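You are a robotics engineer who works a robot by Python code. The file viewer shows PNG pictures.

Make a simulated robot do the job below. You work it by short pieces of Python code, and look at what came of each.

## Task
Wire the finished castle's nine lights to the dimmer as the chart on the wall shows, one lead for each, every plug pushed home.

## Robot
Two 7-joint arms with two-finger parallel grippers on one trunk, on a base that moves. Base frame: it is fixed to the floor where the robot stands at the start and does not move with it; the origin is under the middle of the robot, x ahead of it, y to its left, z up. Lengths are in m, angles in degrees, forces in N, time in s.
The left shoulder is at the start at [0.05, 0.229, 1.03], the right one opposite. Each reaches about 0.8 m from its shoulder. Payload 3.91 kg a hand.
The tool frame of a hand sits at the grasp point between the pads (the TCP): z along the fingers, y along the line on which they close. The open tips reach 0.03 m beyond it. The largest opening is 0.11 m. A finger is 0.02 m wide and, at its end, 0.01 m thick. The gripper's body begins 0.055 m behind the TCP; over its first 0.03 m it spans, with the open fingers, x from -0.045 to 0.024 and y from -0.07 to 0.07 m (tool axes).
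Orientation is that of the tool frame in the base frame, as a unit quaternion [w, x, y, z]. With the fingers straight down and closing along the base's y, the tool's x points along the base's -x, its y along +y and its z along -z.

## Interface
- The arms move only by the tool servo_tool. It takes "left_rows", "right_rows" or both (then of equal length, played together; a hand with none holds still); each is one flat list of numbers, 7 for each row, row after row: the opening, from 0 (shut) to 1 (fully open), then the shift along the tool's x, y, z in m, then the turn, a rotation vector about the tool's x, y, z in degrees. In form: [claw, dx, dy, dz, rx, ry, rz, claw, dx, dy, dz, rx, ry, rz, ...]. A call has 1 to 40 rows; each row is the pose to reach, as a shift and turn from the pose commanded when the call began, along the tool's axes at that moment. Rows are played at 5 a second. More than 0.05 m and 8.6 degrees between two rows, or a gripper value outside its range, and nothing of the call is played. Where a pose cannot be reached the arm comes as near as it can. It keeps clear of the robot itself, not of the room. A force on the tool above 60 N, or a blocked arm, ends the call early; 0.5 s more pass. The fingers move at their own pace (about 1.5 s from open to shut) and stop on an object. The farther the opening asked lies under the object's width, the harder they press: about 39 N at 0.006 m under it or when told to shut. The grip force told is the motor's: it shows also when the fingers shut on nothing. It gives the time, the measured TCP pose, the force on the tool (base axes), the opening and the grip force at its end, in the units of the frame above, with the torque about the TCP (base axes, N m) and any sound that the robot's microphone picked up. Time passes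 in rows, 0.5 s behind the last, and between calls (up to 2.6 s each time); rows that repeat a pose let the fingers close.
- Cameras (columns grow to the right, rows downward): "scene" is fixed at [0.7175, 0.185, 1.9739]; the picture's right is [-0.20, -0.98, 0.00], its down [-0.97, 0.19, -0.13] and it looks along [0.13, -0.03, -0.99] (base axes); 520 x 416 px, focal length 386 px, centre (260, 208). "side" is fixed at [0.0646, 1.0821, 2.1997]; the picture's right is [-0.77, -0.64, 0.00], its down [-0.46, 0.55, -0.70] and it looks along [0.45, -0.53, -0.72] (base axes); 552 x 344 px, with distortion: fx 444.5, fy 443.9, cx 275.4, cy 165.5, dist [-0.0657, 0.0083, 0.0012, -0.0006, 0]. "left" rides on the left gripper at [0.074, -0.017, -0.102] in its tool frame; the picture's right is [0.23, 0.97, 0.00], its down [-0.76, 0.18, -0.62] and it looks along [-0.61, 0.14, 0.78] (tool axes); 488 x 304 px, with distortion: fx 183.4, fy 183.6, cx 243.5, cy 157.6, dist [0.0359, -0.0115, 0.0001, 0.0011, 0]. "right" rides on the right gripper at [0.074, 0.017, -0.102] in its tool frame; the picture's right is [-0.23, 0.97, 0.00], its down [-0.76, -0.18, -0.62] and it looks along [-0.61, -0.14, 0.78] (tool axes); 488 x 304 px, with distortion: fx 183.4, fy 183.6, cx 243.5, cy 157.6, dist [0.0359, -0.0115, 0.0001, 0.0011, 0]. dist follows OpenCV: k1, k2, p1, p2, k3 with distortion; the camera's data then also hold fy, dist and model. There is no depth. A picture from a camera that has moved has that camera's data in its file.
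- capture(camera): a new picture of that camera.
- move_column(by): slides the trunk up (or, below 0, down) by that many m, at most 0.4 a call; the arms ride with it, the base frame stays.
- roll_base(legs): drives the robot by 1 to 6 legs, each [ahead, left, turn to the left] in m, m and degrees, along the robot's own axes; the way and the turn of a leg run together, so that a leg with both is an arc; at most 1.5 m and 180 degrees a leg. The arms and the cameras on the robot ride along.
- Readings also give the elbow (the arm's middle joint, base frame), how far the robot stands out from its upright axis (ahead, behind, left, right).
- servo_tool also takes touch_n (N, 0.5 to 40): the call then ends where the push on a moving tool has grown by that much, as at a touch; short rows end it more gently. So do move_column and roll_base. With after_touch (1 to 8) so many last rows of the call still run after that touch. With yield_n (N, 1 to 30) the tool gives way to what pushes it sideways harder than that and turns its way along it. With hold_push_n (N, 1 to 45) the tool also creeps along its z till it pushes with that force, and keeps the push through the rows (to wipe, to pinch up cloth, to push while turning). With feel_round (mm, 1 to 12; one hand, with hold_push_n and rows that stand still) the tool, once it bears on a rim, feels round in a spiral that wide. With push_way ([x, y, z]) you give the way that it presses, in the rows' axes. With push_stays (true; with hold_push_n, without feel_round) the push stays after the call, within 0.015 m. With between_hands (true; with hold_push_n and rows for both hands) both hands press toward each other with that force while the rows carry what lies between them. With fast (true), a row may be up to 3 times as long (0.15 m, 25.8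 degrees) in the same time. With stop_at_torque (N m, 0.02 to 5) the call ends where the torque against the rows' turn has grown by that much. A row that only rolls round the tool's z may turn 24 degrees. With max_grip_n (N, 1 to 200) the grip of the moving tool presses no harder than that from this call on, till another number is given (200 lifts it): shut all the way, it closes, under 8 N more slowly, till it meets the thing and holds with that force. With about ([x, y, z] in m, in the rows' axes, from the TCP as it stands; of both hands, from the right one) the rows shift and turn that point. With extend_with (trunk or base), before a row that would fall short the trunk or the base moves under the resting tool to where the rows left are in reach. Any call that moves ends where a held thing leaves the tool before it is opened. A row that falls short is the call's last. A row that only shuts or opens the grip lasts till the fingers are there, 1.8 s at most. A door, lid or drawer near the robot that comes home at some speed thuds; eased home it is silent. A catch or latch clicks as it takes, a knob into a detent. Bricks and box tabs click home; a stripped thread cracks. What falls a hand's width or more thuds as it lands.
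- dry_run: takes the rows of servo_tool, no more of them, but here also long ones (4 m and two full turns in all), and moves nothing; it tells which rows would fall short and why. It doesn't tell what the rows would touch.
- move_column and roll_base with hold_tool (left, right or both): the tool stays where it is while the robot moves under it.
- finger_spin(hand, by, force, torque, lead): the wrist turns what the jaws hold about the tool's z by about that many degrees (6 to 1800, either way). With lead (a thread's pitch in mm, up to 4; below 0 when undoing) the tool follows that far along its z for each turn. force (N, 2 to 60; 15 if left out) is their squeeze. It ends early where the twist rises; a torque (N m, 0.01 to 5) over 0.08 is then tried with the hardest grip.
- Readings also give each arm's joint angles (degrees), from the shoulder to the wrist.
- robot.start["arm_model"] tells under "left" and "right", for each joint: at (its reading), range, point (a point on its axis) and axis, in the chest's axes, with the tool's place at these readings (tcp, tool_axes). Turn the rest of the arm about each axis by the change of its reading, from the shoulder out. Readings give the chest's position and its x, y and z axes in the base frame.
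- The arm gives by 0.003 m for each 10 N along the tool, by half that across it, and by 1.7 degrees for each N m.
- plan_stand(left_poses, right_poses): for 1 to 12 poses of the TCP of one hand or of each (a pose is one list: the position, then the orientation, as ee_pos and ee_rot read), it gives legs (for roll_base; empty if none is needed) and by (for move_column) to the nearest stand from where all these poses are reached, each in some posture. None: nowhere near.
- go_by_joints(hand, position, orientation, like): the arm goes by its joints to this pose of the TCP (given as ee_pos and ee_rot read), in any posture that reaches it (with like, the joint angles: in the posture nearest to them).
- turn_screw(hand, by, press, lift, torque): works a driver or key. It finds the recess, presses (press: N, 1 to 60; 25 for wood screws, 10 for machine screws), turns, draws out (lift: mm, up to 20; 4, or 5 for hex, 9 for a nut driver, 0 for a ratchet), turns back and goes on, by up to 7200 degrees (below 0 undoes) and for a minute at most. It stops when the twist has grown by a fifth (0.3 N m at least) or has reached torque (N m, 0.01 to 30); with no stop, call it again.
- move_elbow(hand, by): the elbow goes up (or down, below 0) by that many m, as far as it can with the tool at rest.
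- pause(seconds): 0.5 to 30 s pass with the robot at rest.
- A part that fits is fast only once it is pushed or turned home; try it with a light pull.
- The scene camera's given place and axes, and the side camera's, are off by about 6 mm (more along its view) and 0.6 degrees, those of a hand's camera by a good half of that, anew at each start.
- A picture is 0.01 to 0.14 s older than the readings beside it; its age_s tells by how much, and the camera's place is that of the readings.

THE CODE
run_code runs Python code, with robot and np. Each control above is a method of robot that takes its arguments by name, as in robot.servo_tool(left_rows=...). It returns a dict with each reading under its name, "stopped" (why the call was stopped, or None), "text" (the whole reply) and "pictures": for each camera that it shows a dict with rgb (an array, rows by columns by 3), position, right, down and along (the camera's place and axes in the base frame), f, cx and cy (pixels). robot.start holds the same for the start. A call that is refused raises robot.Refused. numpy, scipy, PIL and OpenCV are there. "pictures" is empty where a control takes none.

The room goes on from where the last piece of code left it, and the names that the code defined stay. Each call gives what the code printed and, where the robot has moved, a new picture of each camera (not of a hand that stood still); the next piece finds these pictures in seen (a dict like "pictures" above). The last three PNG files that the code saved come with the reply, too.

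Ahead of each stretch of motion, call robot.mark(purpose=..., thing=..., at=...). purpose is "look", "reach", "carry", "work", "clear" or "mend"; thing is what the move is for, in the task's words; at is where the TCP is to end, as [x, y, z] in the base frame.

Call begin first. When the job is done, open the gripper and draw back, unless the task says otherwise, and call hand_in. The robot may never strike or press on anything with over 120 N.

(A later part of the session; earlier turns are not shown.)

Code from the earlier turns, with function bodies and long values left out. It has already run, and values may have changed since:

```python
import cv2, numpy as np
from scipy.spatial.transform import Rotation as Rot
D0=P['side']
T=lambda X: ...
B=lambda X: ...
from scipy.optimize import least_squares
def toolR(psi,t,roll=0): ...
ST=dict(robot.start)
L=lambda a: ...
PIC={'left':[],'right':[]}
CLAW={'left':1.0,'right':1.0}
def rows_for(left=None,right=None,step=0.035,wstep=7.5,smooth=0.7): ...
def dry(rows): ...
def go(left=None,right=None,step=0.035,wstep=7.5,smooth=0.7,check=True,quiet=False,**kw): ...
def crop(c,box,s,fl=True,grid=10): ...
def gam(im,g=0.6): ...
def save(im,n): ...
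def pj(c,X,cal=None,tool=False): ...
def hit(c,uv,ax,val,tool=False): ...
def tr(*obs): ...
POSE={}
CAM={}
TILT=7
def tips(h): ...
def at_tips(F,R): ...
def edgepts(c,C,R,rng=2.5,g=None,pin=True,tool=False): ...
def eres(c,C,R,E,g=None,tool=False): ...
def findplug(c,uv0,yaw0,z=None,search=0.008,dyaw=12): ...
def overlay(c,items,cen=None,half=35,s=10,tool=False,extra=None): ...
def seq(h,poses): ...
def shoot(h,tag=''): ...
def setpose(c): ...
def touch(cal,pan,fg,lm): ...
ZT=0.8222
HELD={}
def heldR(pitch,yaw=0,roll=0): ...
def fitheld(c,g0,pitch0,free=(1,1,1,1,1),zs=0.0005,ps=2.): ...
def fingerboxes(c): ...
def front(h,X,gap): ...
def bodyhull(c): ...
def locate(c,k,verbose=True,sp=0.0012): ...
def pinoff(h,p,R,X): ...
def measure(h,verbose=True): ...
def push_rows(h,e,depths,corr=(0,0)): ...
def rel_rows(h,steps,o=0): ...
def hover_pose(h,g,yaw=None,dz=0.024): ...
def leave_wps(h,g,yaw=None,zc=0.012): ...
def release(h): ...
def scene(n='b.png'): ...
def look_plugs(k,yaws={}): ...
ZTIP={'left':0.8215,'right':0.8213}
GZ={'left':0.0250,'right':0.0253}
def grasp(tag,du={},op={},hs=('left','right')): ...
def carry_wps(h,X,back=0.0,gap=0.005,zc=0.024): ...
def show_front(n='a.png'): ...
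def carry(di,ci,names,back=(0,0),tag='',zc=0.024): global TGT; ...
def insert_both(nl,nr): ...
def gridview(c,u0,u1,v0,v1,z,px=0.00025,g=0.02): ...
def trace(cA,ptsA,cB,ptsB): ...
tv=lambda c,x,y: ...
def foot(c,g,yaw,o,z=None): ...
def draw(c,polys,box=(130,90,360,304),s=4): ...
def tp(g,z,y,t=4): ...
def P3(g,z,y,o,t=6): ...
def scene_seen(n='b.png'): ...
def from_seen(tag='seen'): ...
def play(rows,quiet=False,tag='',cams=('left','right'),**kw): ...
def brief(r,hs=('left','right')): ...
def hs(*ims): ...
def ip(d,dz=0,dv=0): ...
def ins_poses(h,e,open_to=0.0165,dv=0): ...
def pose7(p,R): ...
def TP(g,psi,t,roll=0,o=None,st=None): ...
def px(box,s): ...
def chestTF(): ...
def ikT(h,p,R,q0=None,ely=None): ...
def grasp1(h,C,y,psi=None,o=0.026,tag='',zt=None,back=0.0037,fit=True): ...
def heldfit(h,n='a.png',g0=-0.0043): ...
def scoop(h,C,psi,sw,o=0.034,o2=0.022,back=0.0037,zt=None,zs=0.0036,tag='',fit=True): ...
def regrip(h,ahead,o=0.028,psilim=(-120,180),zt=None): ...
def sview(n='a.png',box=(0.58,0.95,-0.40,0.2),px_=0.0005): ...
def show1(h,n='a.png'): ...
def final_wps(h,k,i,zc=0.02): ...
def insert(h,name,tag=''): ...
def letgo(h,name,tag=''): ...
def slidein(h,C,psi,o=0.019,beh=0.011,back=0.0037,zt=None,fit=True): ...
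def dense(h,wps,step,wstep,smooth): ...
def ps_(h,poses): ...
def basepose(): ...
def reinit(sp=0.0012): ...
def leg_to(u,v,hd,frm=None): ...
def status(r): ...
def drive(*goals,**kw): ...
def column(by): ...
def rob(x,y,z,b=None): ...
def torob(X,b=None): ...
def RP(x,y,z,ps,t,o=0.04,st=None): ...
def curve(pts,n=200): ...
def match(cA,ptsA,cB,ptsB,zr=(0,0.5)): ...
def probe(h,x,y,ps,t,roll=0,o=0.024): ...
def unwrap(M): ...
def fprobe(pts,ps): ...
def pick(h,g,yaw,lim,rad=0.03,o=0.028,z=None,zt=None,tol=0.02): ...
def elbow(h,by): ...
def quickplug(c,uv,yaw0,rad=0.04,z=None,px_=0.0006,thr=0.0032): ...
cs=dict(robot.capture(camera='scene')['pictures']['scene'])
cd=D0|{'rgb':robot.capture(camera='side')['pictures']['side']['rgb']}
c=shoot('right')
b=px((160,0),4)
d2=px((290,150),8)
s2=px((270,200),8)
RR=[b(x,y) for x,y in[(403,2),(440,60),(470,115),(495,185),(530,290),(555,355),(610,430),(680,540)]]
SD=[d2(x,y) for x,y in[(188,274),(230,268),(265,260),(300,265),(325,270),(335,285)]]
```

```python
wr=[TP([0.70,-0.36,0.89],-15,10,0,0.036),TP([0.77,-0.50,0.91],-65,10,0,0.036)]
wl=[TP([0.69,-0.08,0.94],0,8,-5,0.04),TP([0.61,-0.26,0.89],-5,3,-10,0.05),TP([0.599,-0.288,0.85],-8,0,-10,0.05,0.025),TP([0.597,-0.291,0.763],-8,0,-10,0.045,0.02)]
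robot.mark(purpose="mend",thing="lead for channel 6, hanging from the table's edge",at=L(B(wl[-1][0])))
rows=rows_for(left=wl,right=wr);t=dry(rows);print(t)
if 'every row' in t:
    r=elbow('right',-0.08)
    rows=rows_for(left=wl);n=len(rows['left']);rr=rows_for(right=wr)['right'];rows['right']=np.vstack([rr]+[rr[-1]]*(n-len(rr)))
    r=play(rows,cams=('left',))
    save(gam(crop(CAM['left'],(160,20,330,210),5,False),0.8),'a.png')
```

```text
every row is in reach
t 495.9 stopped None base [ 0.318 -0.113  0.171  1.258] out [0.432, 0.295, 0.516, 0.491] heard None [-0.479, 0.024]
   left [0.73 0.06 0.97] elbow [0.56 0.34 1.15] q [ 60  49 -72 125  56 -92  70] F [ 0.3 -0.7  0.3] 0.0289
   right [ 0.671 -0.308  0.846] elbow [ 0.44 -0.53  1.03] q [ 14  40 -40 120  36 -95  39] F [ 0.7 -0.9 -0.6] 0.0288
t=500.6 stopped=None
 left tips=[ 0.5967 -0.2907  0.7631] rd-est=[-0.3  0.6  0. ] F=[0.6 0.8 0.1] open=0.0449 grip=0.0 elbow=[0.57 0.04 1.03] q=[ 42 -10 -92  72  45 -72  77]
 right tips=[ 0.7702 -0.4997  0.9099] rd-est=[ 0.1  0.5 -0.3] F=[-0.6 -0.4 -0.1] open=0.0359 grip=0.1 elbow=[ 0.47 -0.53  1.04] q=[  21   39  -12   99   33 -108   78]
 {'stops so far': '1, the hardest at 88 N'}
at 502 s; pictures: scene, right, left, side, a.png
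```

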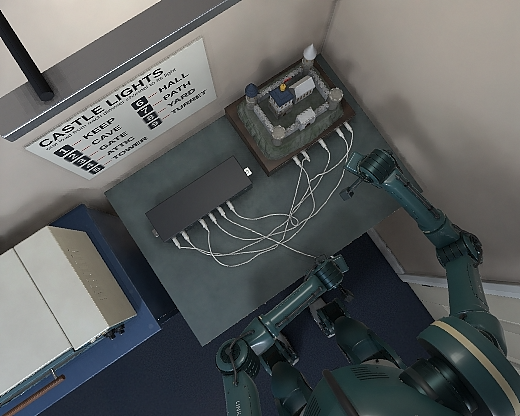

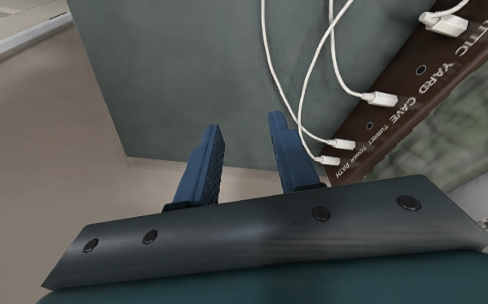

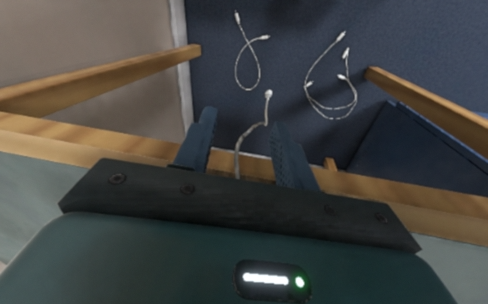

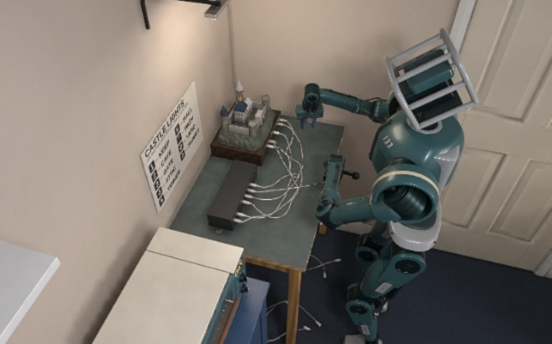

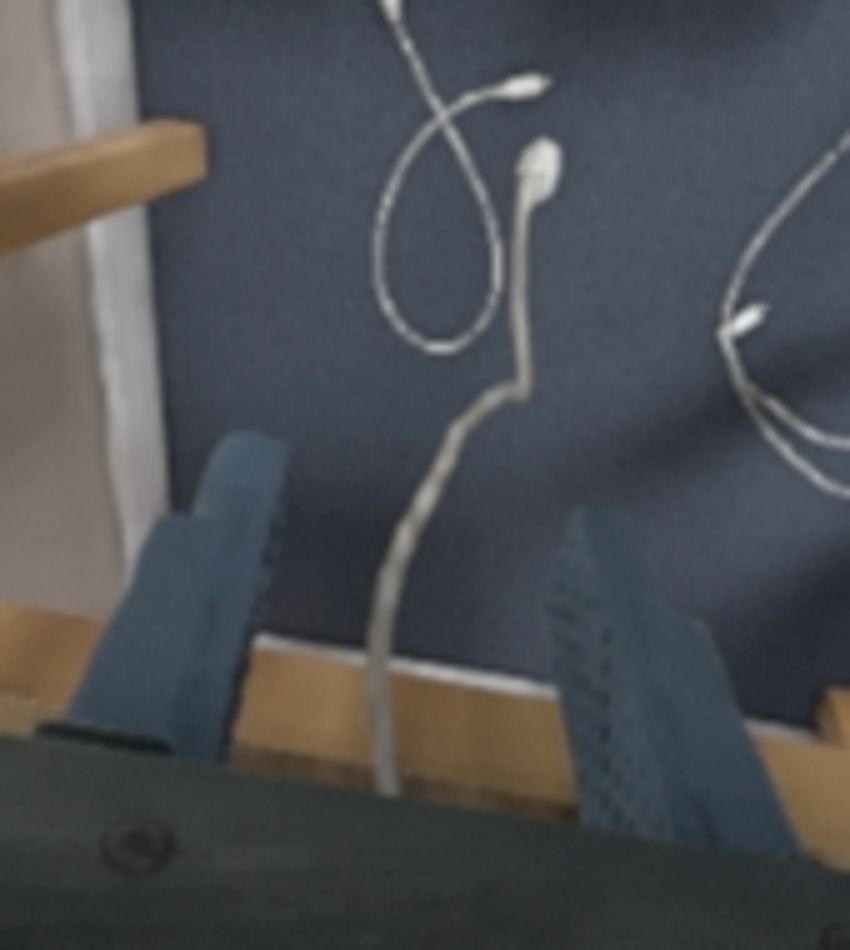

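```python
p,R=POSE['left']
r=play({'left':seq('left',[(p,R,0)])},cams=('left',))
save(gam(crop(CAM['left'],(160,20,330,210),5,False),0.8),'a.png')
if not r['stopped'] and ST['left_opening']>0.0008:
    wl=[TP([0.598,-0.29,0.85],-8,0,-12,0,0.025),TP([0.603,-0.295,1.04],-8,0,-28,0,0.03),TP([0.645,-0.32,1.062],-8,0,-35,0,0.02),TP([0.695,-0.345,1.055],-8,0,-38,0,0.015)]
    robot.mark(purpose="mend",thing="hanging plug, back over the table",at=L(B(wl[-1][0])))
    r=go(left=wl,cams=())
```

```text
t=506.4 stopped=None
 left tips=[ 0.5966 -0.2905  0.7632] rd-est=[-0.2  0.6  0.1] F=[-0.2  0.4  1.2] open=0.0016 grip=39.1 elbow=[0.57 0.04 1.03] q=[ 42 -10 -92  72  45 -72  77]
 {'left_mean force': [-0.01, 0.02, -0.06], 'right_mean force': [-0.23, 0.18, -0.22], 'stops so far': '1, the hardest at 88 N'}
t=511.9 stopped=None
 left tips=[ 0.695  -0.3445  1.0552] rd-est=[-0.   1.3  0.4] F=[ 0.1  0.5 -0.5] open=0.0018 grip=39.5 elbow=[0.63 0.05 1.11] q=[ 58  -9 -61  85  65 -81  70]
 {'stops so far': '1, the hardest at 88 N'}
at 512 s; pictures: scene, left, side, a.png
```

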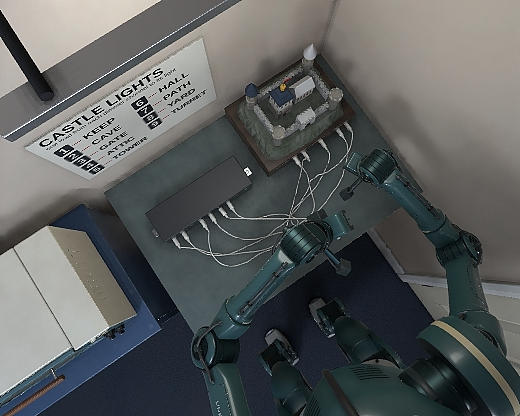

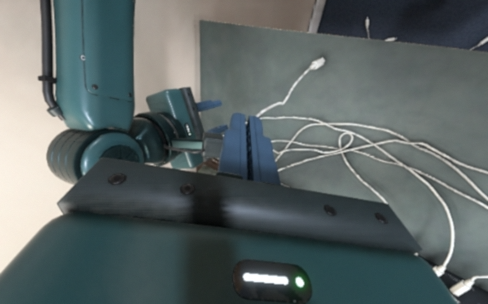

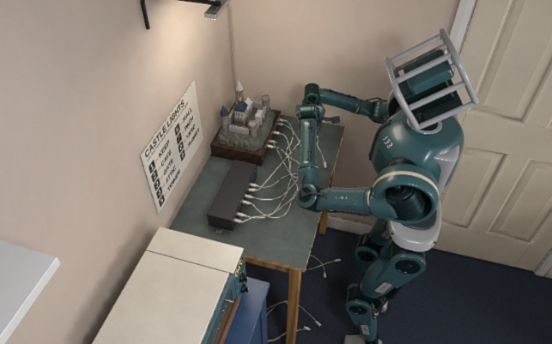

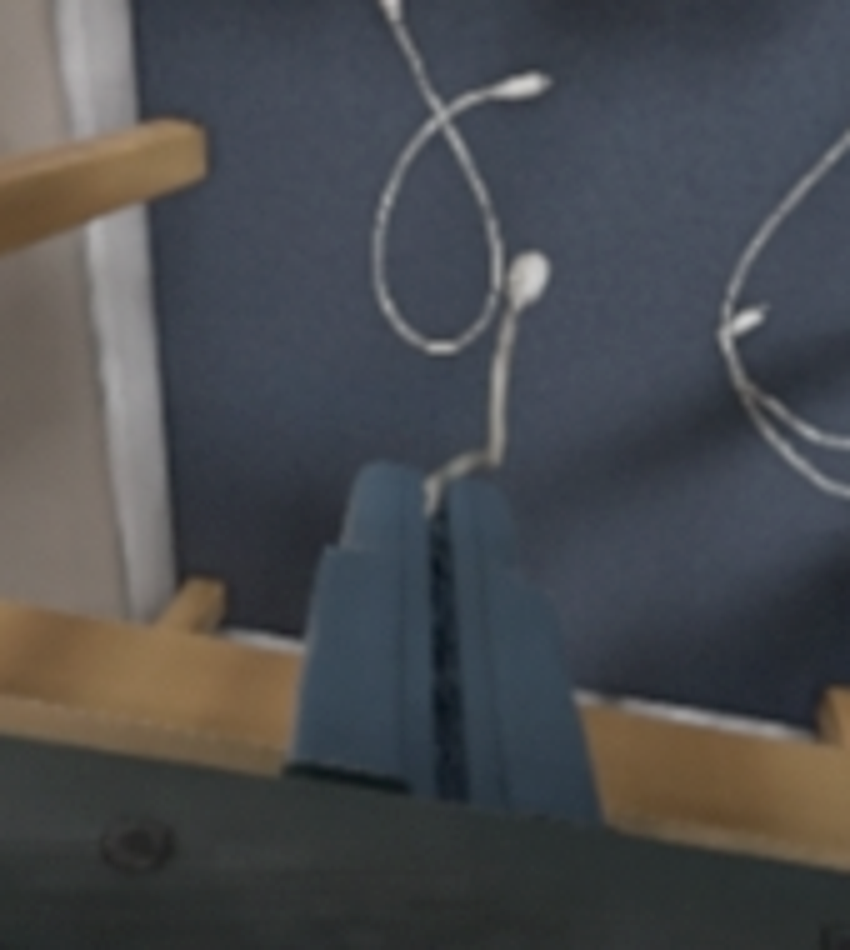

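```python
from_seen();cd=D0|{'rgb':seen['side']['rgb']};cl=CAM['left']
for z in(0.84,0.86,0.88,0.90):X=hit(cl,(318,64),2,z);print(X,pj(cd,X))
save(gam(hs(crop(cd,(295,120,345,190),10,False),crop(cl,(250,40,340,125),8,False)),0.8),'a.png')
```

```text
[ 0.6604 -0.3651  0.84  ] [[323.8695 164.0164]]
[ 0.6589 -0.3591  0.86  ] [[324.3186 161.7685]]
[ 0.6573 -0.3531  0.88  ] [[324.7765 159.4755]]
[ 0.6557 -0.3471  0.9   ] [[325.2435 157.1363]]
at 512 s; pictures: a.png
```

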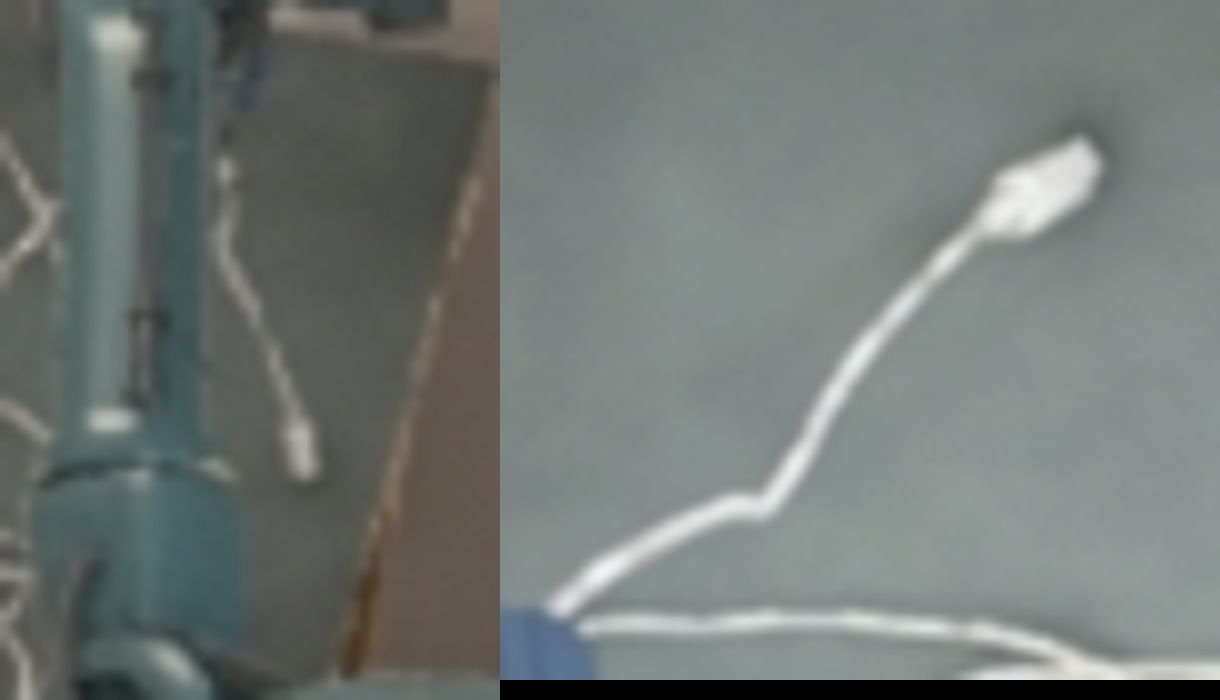

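```python
def track(h,g,yaw,c=None,rad=0.045,z=None):
    c=CAM[h] if c is None else c;cands=[]
    a=quickplug(c,np.array(g[:2]),np.radians(yaw),rad=rad,z=z)
    starts=([(a[0][:2],a[1])] if a and a[2]>60 else [])+([(a[0][:2],np.radians(yaw))] if a else [])
    for s,y in starts:
        try:q=findplug(c,s,y,z=z,search=0)
        except Exception:continue
        cands.append(q)
        if q[2][0]>60 and q[2][1]<0.42:break
    if not cands:print('no plug',a);return None
    C,y,q=max(cands,key=lambda q:q[2][0]/(0.2+q[2][1]));print('plug',np.round(C,4),round(np.degrees(y),1),q,'blob',a[2])
    return (C,y,q) if q[0]>45 and q[1]<0.52 else None
def pick(h,g,yaw,lim,o=0.032,z=None,zt=None,tol=0.035,rad=0.045):
    c=CAM[h];f=track(h,g,yaw,z=z,rad=rad);r=None
    if f:
        C,y,q=f;yd=np.degrees(y);p,R=POSE[h];d=-R[:,0];cur=np.degrees(np.arctan2(d[1],d[0]));psi=float(np.clip(yd,*lim))
        if np.linalg.norm(C[:2]-tips(h)[:2])<tol and abs(psi-yd)<15:
            dpsi=abs((psi-cur+180)%360-180)
            if dpsi>8 or np.linalg.norm(C[:2]-tips(h)[:2])>0.015:
                R2=toolR(psi,TILT);t0=tips(h);F=C-0.0037*np.array([np.cos(y),np.sin(y),0]);z1=ZTIP[h] if zt is None else zt
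                w=[(at_tips([F[0],F[1],z1+0.016],R2),R2,o,0.02),(at_tips([F[0],F[1],z1],R2),R2,o,0.008)]
                M=rows_for(**{h:w},smooth=0.4)[h];M=np.vstack([M,M[-1]]);M[-1,0]=0
                r=play({h:M},cams=(h,));heldfit(h)
            else:r=scoop(h,C,psi,0,o=o,zt=zt,zs=0.001)
    zz=ZT+0.005 if z is None else z
    save(gam(gridview(c,g[0]-0.07,g[0]+0.07,g[1]-0.07,g[1]+0.07,zz,px=0.00025,g=0.02)),'b.png');return r
wl=[TP([0.705,-0.275,1.035],-5,0,-36,0,0.018),TP([0.70,-0.135,0.897],0,0,-25,0,0.022)]
g=np.array([0.682,-0.335]);pf,Rf=hover_pose('right',g,-95,0.026)
wr=[TP([0.73,-0.45,0.895],-80,8,0,0.04),TP([0.685,-0.345,0.865],-95,7,0,0.04),(pf,Rf,0.04,0.02)]
robot.mark(purpose="reach",thing="second plug of the lead for channel 6",at=L(B(tp(g,0.8213,-95,7)[0])))
r=go(left=wl,right=wr,cams=('right',))
r=pick('right',g,-100,(-120,60))
```

```text
t=517.3 stopped=None
 left tips=[ 0.7    -0.1348  0.8965] rd-est=[-0.1  0.5 -1.3] F=[ 0.1  0.1 -0.6] open=0.0018 grip=38.4 elbow=[0.57 0.23 1.05] q=[ 43  24 -65 105  59 -78  67]
 right tips=[ 0.6822 -0.3309  0.8483] rd-est=[-0.4  0.4  0.1] F=[0.4 0.6 0.1] open=0.0401 grip=0.2 elbow=[ 0.47 -0.52  1.02] q=[  21   36  -42  113   37 -107  141]
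 {'stops so far': '1, the hardest at 88 N'}
plug [ 0.6843 -0.317   0.8274] -116.0 (79, 0.36, np.float64(-0.6)) blob 208
t=520.9 stopped=None
 right tips=[ 0.6858 -0.3138  0.8214] rd-est=[-0.4 -0.4  0.5] F=[-0.  -0.3  1.5] open=0.0001 grip=30.2 elbow=[ 0.47 -0.48  1.  ] q=[  18   30  -40  106   32 -107  158]
 {'stops so far': '1, the hardest at 88 N'}
Traceback (most recent call last):
  File "code75", line 13, in heldfit
    x,m,e=fitheld(CAM[h],np.array([g0,0,GZ[h]]),TILT-0.3,zs=0.0002);print(' held',h,x,m,round(e,2))
          ~~~~~~~^^^^^^^^^^^^^^^^^^^^^^^^^^^^^^^^^^^^^^^^^^^^^^^^^^
  File "code26", line 19, in fitheld
    s=least_squares(f,x,loss='soft_l1',f_scale=1,x_scale=sg);x=s.x
  File "code26", line 18, in f
    r,w=eres(c,x[:3],heldR(*x[3:6]),E,tool=True);return np.r_[(r+x[6]+0.15)*w/0.4,(x-x0)/sg]
        ~~~~^^^^^^^^^^^^^^^^^^^^^^^^^^^^^^^^^^^^
  File "code19", line 42, in eres
    p=pj(c,C+X@R.T,tool=tool);return np.array([(a-e[5])@e[4] for a,e in zip(p,E)]),np.array([e[6] for e in E])
             ~^~~~
ValueError: matmul: Input operand 1 has a mismatch in its core dimension 0, with gufunc signature (n?,k),(k,m?)->(n?,m?) (size 3 is different from 0)
at 522 s; pictures: scene, right, left, side
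```

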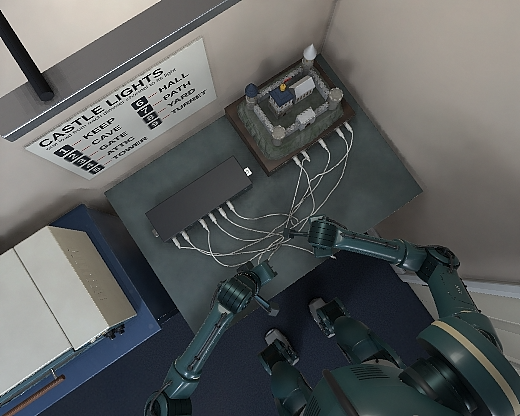

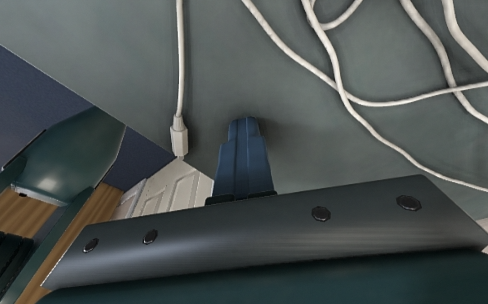

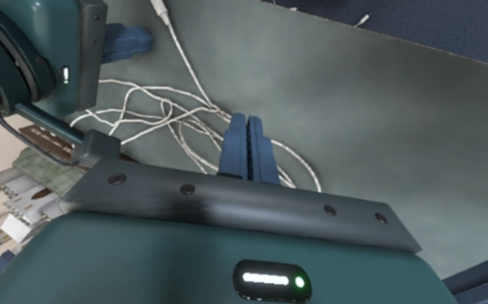

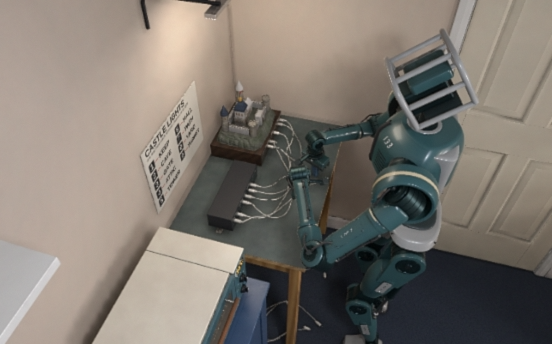

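```python
def heldfit(h,n='a.png',g0=-0.0043):
    try:x,m,e=fitheld(CAM[h],np.array([g0,0,GZ[h]]),TILT-0.3,zs=0.0002)
    except Exception:
        print(' held: none');save(gam(crop(CAM[h],(160,40,330,210),5,False)),n);return None
    print(' held',h,x,m,round(e,2))
    HELD[h]=(np.array([x[0],0,GZ[h]]),TILT-0.3)
    save(gam(overlay(CAM[h],[(HELD[h][0],heldR(HELD[h][1]))],tool=True,half=30,s=10)),n);return x
c0=PIC['right'][-2];c1=CAM['right'];from_seen();c2=CAM['right'];c=shoot('right');setpose(c)
save(gam(hs(*[gridview(k,0.58,0.76,-0.36,-0.22,ZT+0.005,px=0.0003,g=0.02) for k in(c0,c1,c2,c)])),'a.png')
cl=shoot('left');setpose(cl);save(gam(crop(cl,(100,0,340,200),4,False)),'b.png')
```

```text
at 528 s; pictures: a.png, b.png
```

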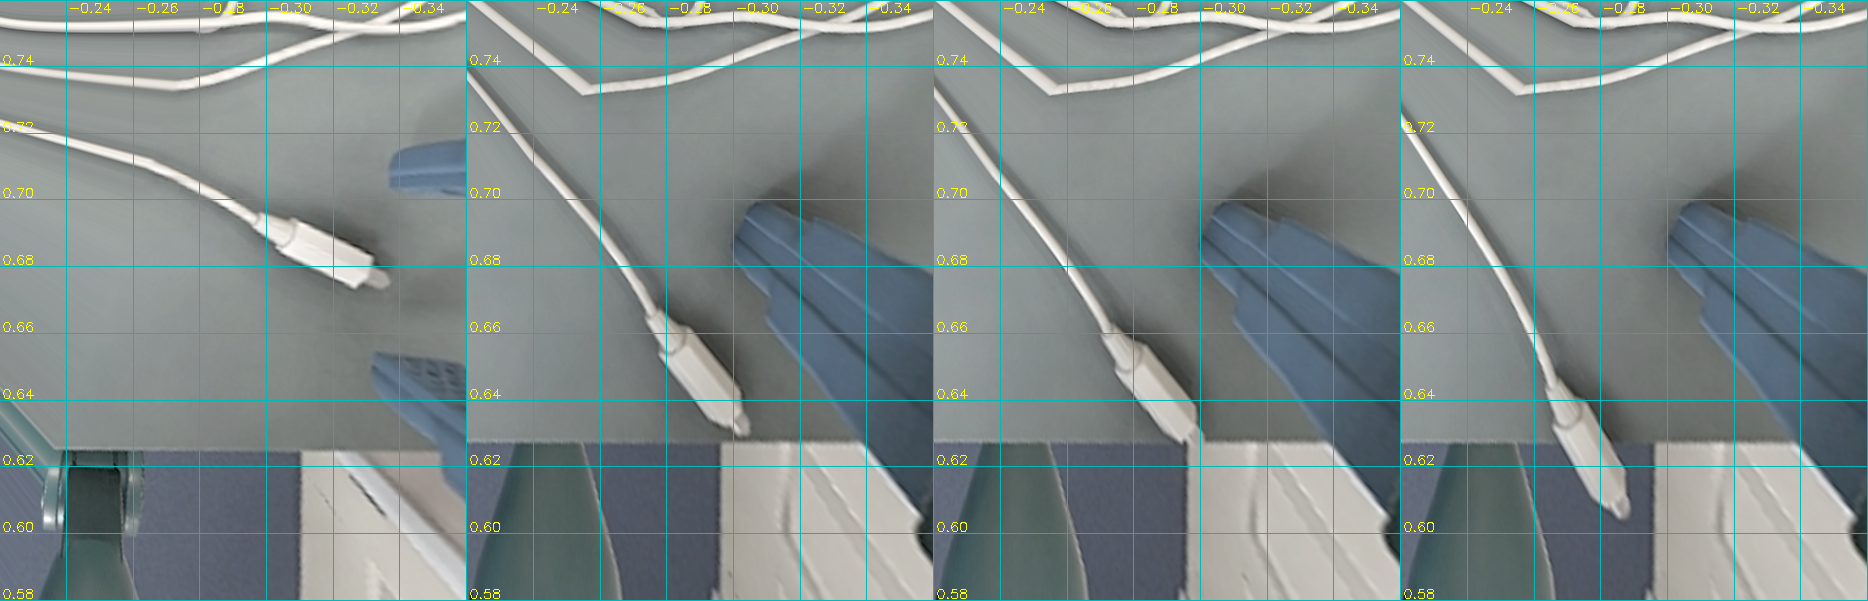

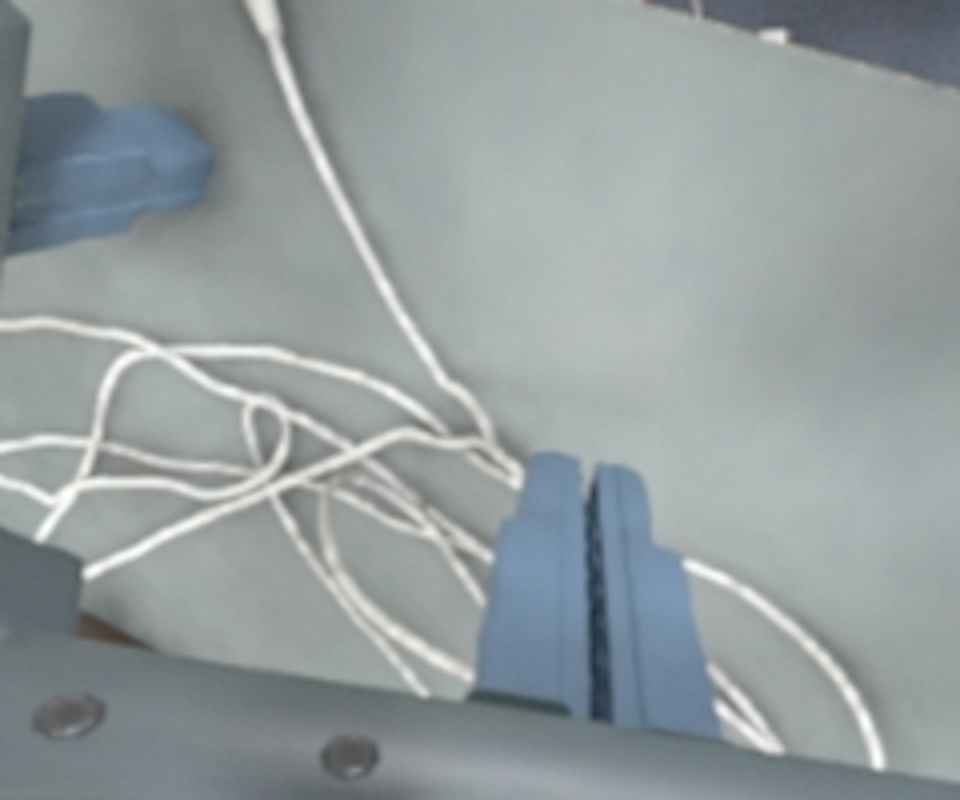

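```python
def fence(h,g,yaw,lim,o=0.064,z=None,zt=None,rad=0.05,tol=0.045,umin=None):
    """quick: set open fingers down around the plug seen in CAM[h]"""
    c=CAM[h];a=quickplug(c,np.array(g[:2]),np.radians(yaw),rad=rad,z=z);print('blob',a and (np.round(a[0],4),round(np.degrees(a[1])),a[2]))
    if a is None or not 70<a[2]<300 or np.linalg.norm(a[0][:2]-tips(h)[:2])>tol:return None
    p,R=POSE[h];d=-R[:,0];cur=np.degrees(np.arctan2(d[1],d[0]));cur=yaw+(cur-yaw+180)%360-180
    psi=float(np.clip(np.clip(np.degrees(a[1]),*lim),cur-20,cur+20));z1=ZTIP[h] if zt is None else zt
    F=a[0]-0.0037*np.array([np.cos(a[1]),np.sin(a[1]),0]);t0=tips(h);ps=[]
    for k,s in((0.4,0.2),(0.8,0.6),(1,0.95)):
        xy=t0[:2]+(F[:2]-t0[:2])*k;ps.append(P3(xy,t0[2]+(z1-t0[2])*s,cur+(psi-cur)*k,o,TILT))
    r=play({h:seq(h,ps)},cams=(h,),quiet=True);print('fenced t',r['clock'],r['stopped'],np.round(T(ST[h+'_ft_force']),1));return a
def close_on(h,C,y,lim,zt=None,o2=0.02):
    p,R=POSE[h];d=-R[:,0];cur=np.degrees(np.arctan2(d[1],d[0]));yd=np.degrees(y);cur=yd+(cur-yd+180)%360-180
    psi=float(np.clip(yd,*lim));z1=ZTIP[h] if zt is None else zt;o1=CLAW[h]*0.11
    F=C-0.004*np.array([np.cos(y),np.sin(y),0]);t0=tips(h);n=max(3,int(np.ceil(abs(psi-cur)/8)));ps=[]
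    for k in np.arange(1,n+1)/n:
        xy=t0[:2]+(F[:2]-t0[:2])*k;ps.append(P3(xy,z1+0.0007*(k<1),cur+(psi-cur)*k,o1+(o2-o1)*k,TILT))
    r=play({h:seq(h,ps+[(ps[-1][0],ps[-1][1],0)])},cams=(h,));heldfit(h);return r
def catch(h,g,yaw,lim,z=None,zt=None,**kw):
    c0=CAM[h];a=fence(h,g,yaw,lim,z=z,zt=zt,**kw);r=None
    if a:
        c1=CAM[h];f=track(h,a[0],np.degrees(a[1]),z=z,rad=0.04)
        if f and abs(np.clip(np.degrees(f[1]),*lim)-np.degrees(f[1]))<17:r=close_on(h,f[0],f[1],lim,zt=zt)
    zz=ZT+0.005 if z is None else z
    save(gam(hs(*[gridview(k,g[0]-0.07,g[0]+0.07,g[1]-0.07,g[1]+0.07,zz,px=0.00025,g=0.02) for k in([c0,c1] if a else [c0])])),'b.png');return r
g=np.array([0.675,-0.205]);pf,Rf=hover_pose('right',g,-112,0.02)
wl=[TP([0.775,-0.04,0.892],0,0,-25,0,0.02)]
wr=[TP([0.686,-0.312,0.85],-114,7,0,0.05,0.02),TP([0.677,-0.22,0.852],-112,7,0,0.064,0.03),(pf,Rf,0.064,0.015)]
robot.mark(purpose="mend",thing="second plug of the lead for channel 6",at=L(B(tp(g,0.8213,-112,7)[0])))
r=go(left=wl,right=wr,cams=('right',))
r=catch('right',g,-120,(-116,60))
```

```text
t=530.8 stopped=None
 left tips=[ 0.7752 -0.0399  0.8923] rd-est=[0.5 0.3 0.9] F=[ 0.1 -0.3  0.4] open=0.0018 grip=39.4 elbow=[0.57 0.27 1.08] q=[ 45  33 -59  94  70 -76  48]
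 right tips=[ 0.6763 -0.2014  0.8426] rd-est=[-0.5 -0.5  1.3] F=[-1.   0.4 -0.5] open=0.0636 grip=0.1 elbow=[ 0.51 -0.41  0.99] q=[  25   15  -49  103   28 -114  166]
 {'stops so far': '1, the hardest at 88 N'}
blob (array([ 0.6968, -0.2252,  0.8274]), -179, 63)
at 532 s; pictures: scene, right, left, side, b.png
```

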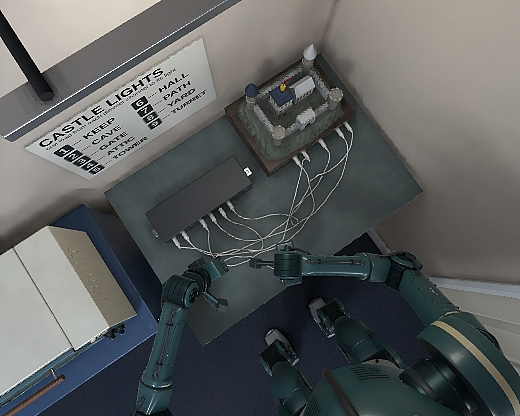

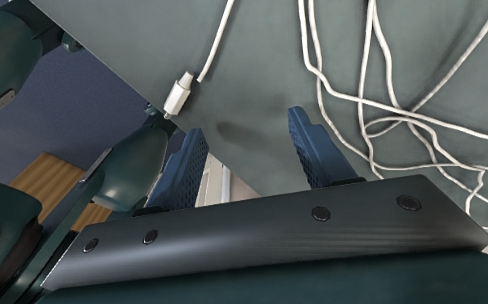

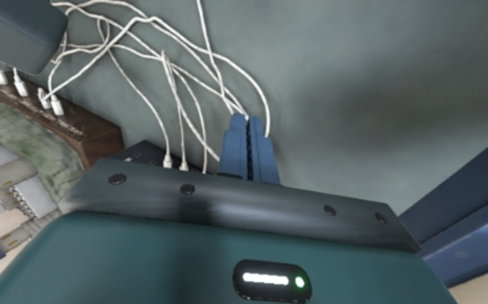

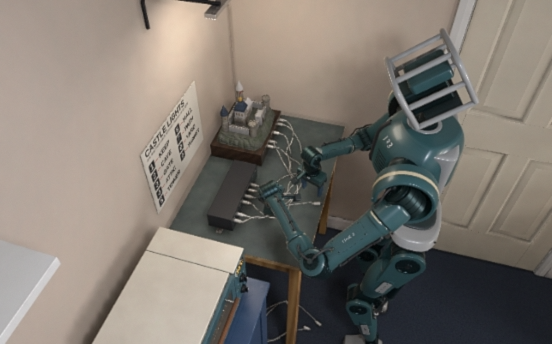

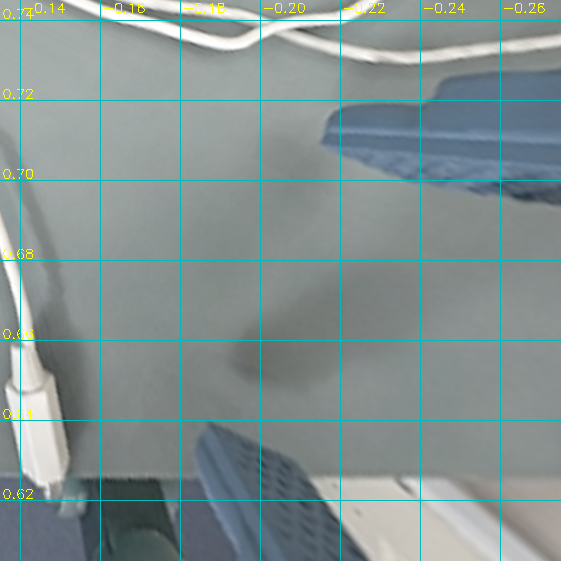

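```python
for ps in(-80,-100,-120):
    q=np.array(ST['right_joint angles'])
    for t_,g in((7,[0.69,-0.30,0.89]),(-20,[0.70,-0.33,0.91]),(-45,[0.71,-0.33,0.92]),(-65,[0.715,-0.32,0.925]),(-83,[0.72,-0.31,0.925]),(-83,[0.72,-0.245,0.925])):
        o=ikT('right',*TP(g,ps,t_)[:2],q0=q);q=o[0];print(ps,t_,o)
print(ikT('left',*TP([0.725,-0.24,1.14],0,0,-42)[:2]))
```

```text
-80 7 (array([  29.,   34.,  -46.,  116.,   41., -112.,  133.]), np.float64(0.0), np.float64(0.0), array([ 0.51, -0.5 ,  1.03]))
-80 -20 (array([ 18.,  42., -22., 111.,  66., -99., 116.]), np.float64(0.0), np.float64(0.0), array([ 0.46, -0.54,  1.04]))
-80 -45 (array([ 13.,  38.,  -9.,  97.,  86., -98., 100.]), np.float64(0.0), np.float64(0.0), array([ 0.44, -0.53,  1.03]))
-80 -65 (array([  13.,   32.,   -4.,   83.,   98., -101.,   90.]), np.float64(0.0), np.float64(0.0), array([ 0.45, -0.51,  1.01]))
-80 -83 (array([  16.,   26.,   -2.,   68.,  107., -107.,   82.]), np.float64(0.0), np.float64(0.0), array([ 0.46, -0.48,  1.  ]))
-80 -83 (array([  14.,   21.,   -5.,   74.,  104., -100.,   86.]), np.float64(0.0), np.float64(0.0), array([ 0.46, -0.45,  0.98]))
-100 7 (array([  30.,   34.,  -46.,  114.,   43., -113.,  153.]), np.float64(0.0), np.float64(0.0), array([ 0.51, -0.5 ,  1.04]))
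-100 -20 (array([ 13.,  45., -20., 117.,  63., -92., 136.]), np.float64(0.0), np.float64(0.0), array([ 0.44, -0.56,  1.04]))
-100 -45 (array([  1.,  40.,  -2., 108.,  82., -83., 116.]), np.float64(0.0), np.float64(0.0), array([ 0.39, -0.54,  1.02]))
-100 -65 (array([ -2.,  32.,   5.,  98.,  96., -84., 101.]), np.float64(0.0), np.float64(0.0), array([ 0.38, -0.51,  1.  ]))
-100 -83 (array([ -0.,  24.,   8.,  85., 107., -89.,  89.]), np.float64(0.0), np.float64(0.0), array([ 0.39, -0.47,  0.98]))
-100 -83 (array([ -1.,  19.,   3.,  91., 101., -82.,  92.]), np.float64(0.0), np.float64(0.0), array([ 0.38, -0.44,  0.97]))
-120 7 (array([  29.,   33.,  -44.,  112.,   44., -113.,  170.]), np.float64(0.0031), np.float64(1.3), array([ 0.51, -0.5 ,  1.03]))
-120 -20 (array([  9.,  46., -19., 122.,  56., -88., 158.]), np.float64(0.0), np.float64(0.0), array([ 0.42, -0.56,  1.04]))
-120 -45 (array([-10.,  40.,   2., 119.,  72., -69., 136.]), np.float64(0.0), np.float64(0.0), array([ 0.35, -0.54,  1.02]))
-120 -65 (array([-16.,  29.,  10., 111.,  88., -65., 112.]), np.float64(0.0), np.float64(0.0), array([ 0.32, -0.5 ,  1.  ]))
-120 -83 (array([-14.,  18.,  14., 100., 103., -70.,  93.]), np.float64(0.0), np.float64(0.0), array([ 0.32, -0.44,  0.97]))
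-120 -83 (array([-15.,  13.,   7., 105.,  95., -64.,  95.]), np.float64(0.0), np.float64(0.0), array([ 0.31, -0.41,  0.96]))
(array([ 65.,   9., -53., 102.,  76., -84.,  79.]), np.float64(0.0), np.float64(0.0), array([0.65, 0.15, 1.14]))
at 532 s; pictures: none, as the robot has not moved
```

```python
wl=[TP([0.755,-0.06,1.0],0,0,-28,0,0.02),TP([0.735,-0.12,1.12],0,0,-36,0,0.02),TP([0.727,-0.215,1.14],0,0,-42,0,0.014)]
wr=[TP([0.68,-0.225,0.875],-110,0,0,0.05),TP([0.68,-0.29,0.91],-112,-40,0,0.04),TP([0.675,-0.30,0.925],-115,-83,0,0.04)]
robot.mark(purpose="mend",thing="second plug of the lead for channel 6, taken where it hangs",at=L(B(TP([0.715,-0.22,0.925],-115,-83)[0])))
r=go(left=wl,right=wr,cams=())
```

```text
t=538.0 stopped=None
 left tips=[ 0.7268 -0.2154  1.1397] rd-est=[-0.5 -1.1 -0.8] F=[ 0.5 -0.2 -0.7] open=0.0014 grip=39.1 elbow=[0.65 0.17 1.14] q=[ 64  13 -52 104  79 -84  78]
 right tips=[ 0.6752 -0.3     0.925 ] rd-est=[ 0.9  0.  -0. ] F=[ 0.4 -0.2 -0.1] open=0.0406 grip=0.0 elbow=[ 0.28 -0.47  0.99] q=[-21  23  11 104 110 -69  89]
 {'stops so far': '1, the hardest at 88 N'}
at 538 s; pictures: scene, right, left, side
```

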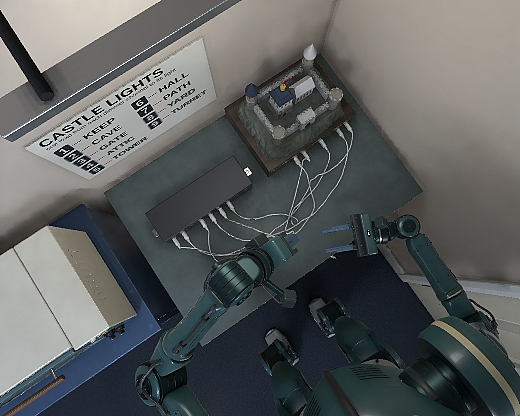

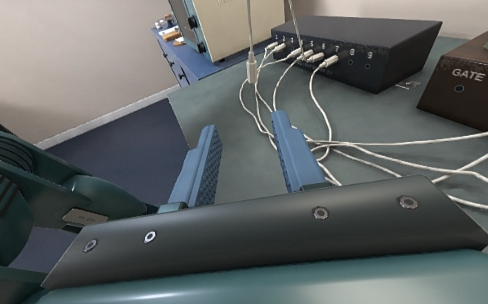

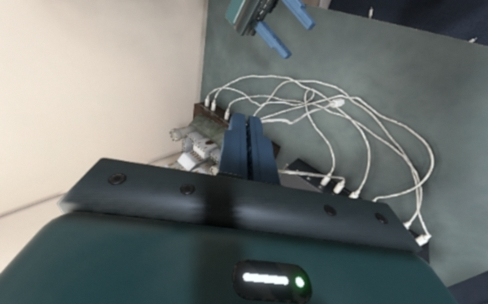

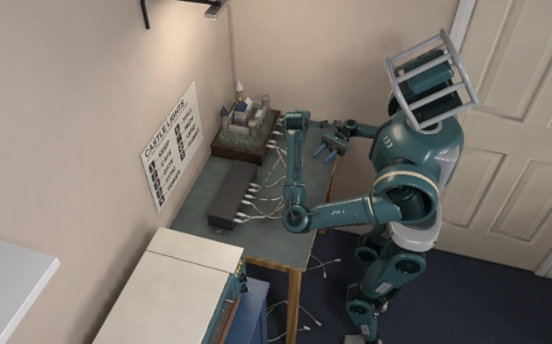

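```python
def hangR(a,b,roll=0):
    """plug frame: x along the plug (down), tilted by a toward +u, b toward +v (deg)"""
    d=np.array([np.tan(np.radians(a)),np.tan(np.radians(b)),-1.]);d/=np.linalg.norm(d)
    y=np.cross(d,[1,0,0]);y/=np.linalg.norm(y);return np.column_stack([d,y,np.cross(d,y)])@Rot.from_euler('x',roll,degrees=True).as_matrix()
def fit3d(cams,C0,ab=(0,0),rngs=(3,2,1.5,1.2)):
    x=np.r_[C0,ab,0,0.];x0=x.copy()
    for rng in rngs:
        Es=[edgepts(c,x[:3],hangR(*x[3:6]),rng,pin=False) for c in cams]
        def f(x):
            out=[]
            for c,E in zip(cams,Es):
                if len(E):r,w=eres(c,x[:3],hangR(*x[3:6]),E);out.append((r+x[6])*w/0.3)
            return np.concatenate(out+[(x-x0)/[0.01,0.01,0.01,15,15,30,0.3]])
        s=least_squares(f,x,loss='soft_l1',x_scale=[.001]*3+[2,2,10,.3]);x=s.x
    sd=np.sqrt(np.diag(np.linalg.inv(s.jac.T@s.jac)))
    return x,[len(E) for E in Es],round(float(np.sqrt(np.mean(s.fun[:-7]**2))*0.3),2),sd
from_seen();old=dict(CAM)
for h in['right','left']:setpose(shoot(h))
save(gam(np.vstack([hs(crop(k['right'],(225,40,285,100),9,False),crop(k['left'],(305,73,365,133),9,False)) for k in(old,CAM)]),0.9),'a.png')
print(tr((old['right'],(251.5,73)),(old['left'],(338,103))))
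```

```text
(array([ 0.7347, -0.2009,  0.9199]), [0.0011, 0.0011])
at 543 s; pictures: a.png
```

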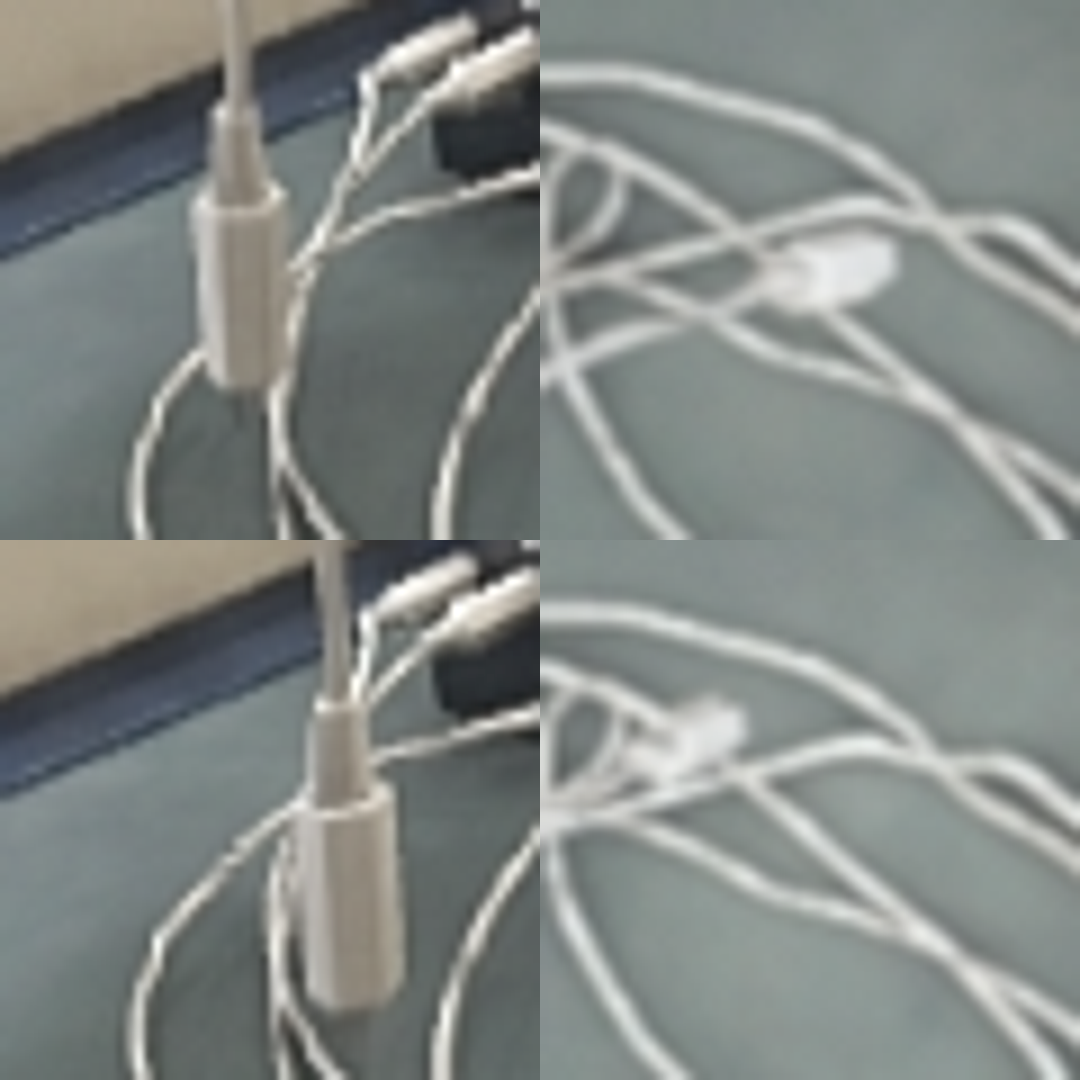

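```python
prs=[dict(CAM)]
for k in range(2):
    for h in['right','left']:setpose(shoot(h))
    prs.append(dict(CAM))
save(gam(np.vstack([hs(crop(k['right'],(235,45,295,105),6,False),crop(k['left'],(295,65,355,125),6,False)) for k in prs]),0.9),'a.png')
X,e=tr((prs[0]['right'],(263.5,80)),(prs[0]['left'],(322.5,95)));print(X,e)
for k in prs:
    try:print(fit3d([k['right'],k['left']],X))
    except Exception as ex:print(ex)
```

```text
[ 0.7338 -0.2295  0.9193] [0.0005, 0.0005]
(array([ 0.7327, -0.2309,  0.921 , -4.6259,  0.6447,  3.1641, -0.0542]), [69, 22], 0.29, array([0.0001, 0.0001, 0.0001, 0.591 , 0.9391, 3.5721, 0.0494]))
(array([ 0.7328, -0.2318,  0.9207, -5.654 , -1.1903,  4.7823,  0.0153]), [67, 21], 0.36, array([0.0001, 0.0002, 0.0002, 0.653 , 1.1228, 4.125 , 0.0614]))
(array([ 0.7329, -0.2315,  0.9204, -5.3142,  0.2826,  3.8957, -0.0199]), [65, 19], 0.36, array([0.0001, 0.0002, 0.0002, 0.6156, 1.0428, 4.2789, 0.067 ]))
at 548 s; pictures: a.png
```

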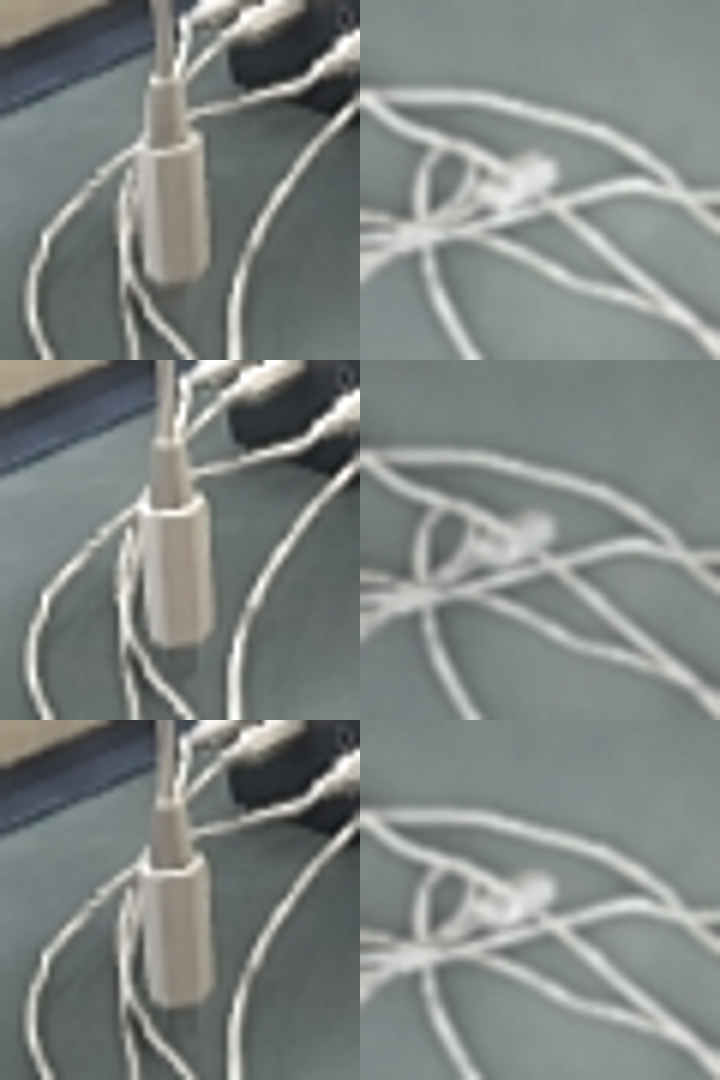

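```python
def airpose(x,app,g=(-0.0045,0,0.024),pt=6.7):
    d=hangR(*x[3:5])[:,0];n=np.array([np.cos(np.radians(app)),np.sin(np.radians(app)),0]);n-=d*(d@n);n/=np.linalg.norm(n)
    c,s=np.cos(np.radians(pt)),np.sin(np.radians(pt));zt=c*n+s*d;xt=-c*d+s*n;R=np.column_stack([xt,np.cross(zt,xt),zt])
    return x[:3]-R@np.array(g),R
def intool(h,x):
    c=CAM[h];p,R=c['p'],c['R'];d=R.T@hangR(*x[3:5])[:,0]
    return R.T@(x[:3]-p),np.degrees(np.arctan2(d[2],-d[0])),np.degrees(np.arcsin(d[1]))
xh=np.r_[0.7328,-0.2314,0.9206,-5.2,0,4,0]
pf,Rf=airpose(xh,62)
robot.mark(purpose="reach",thing="second plug of the lead for channel 6, where it hangs",at=L(B(pf)))
r=go(right=[(pf-Rf[:,2]*0.03,Rf,0.03,0.025),(pf,Rf,0.028,0.014)],cams=('right','left'))
res=fit3d([CAM['right'],CAM['left']],xh[:3],xh[3:5],rngs=(2,1.5,1.2));print(res);x=res[0];print(intool('right',x))
save(gam(hs(*[overlay(CAM[h],[(x[:3],hangR(*x[3:6]))],half=30,s=10) for h in('right','left')])),'a.png')
```

```text
t=550.7 stopped=None
 right tips=[ 0.7363 -0.2258  0.9241] rd-est=[ 0.7 -0.5 -0. ] F=[ 0.8 -0.  -0.8] open=0.0287 grip=0.1 elbow=[ 0.34 -0.44  0.97] q=[-10  19  -2 103  97 -58 103]
 {'stops so far': '1, the hardest at 88 N'}
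(array([ 0.7327, -0.2319,  0.9206, -4.5133,  4.3225,  4.7539,  0.2673]), [46, 10], 0.26, array([0.0001, 0.0002, 0.0003, 0.4578, 1.2688, 2.3323, 0.0775]))
(array([-0.0046,  0.0001,  0.0235]), np.float64(10.905940536586106), np.float64(-1.3387192057506425))
at 552 s; pictures: scene, right, side, a.png
```

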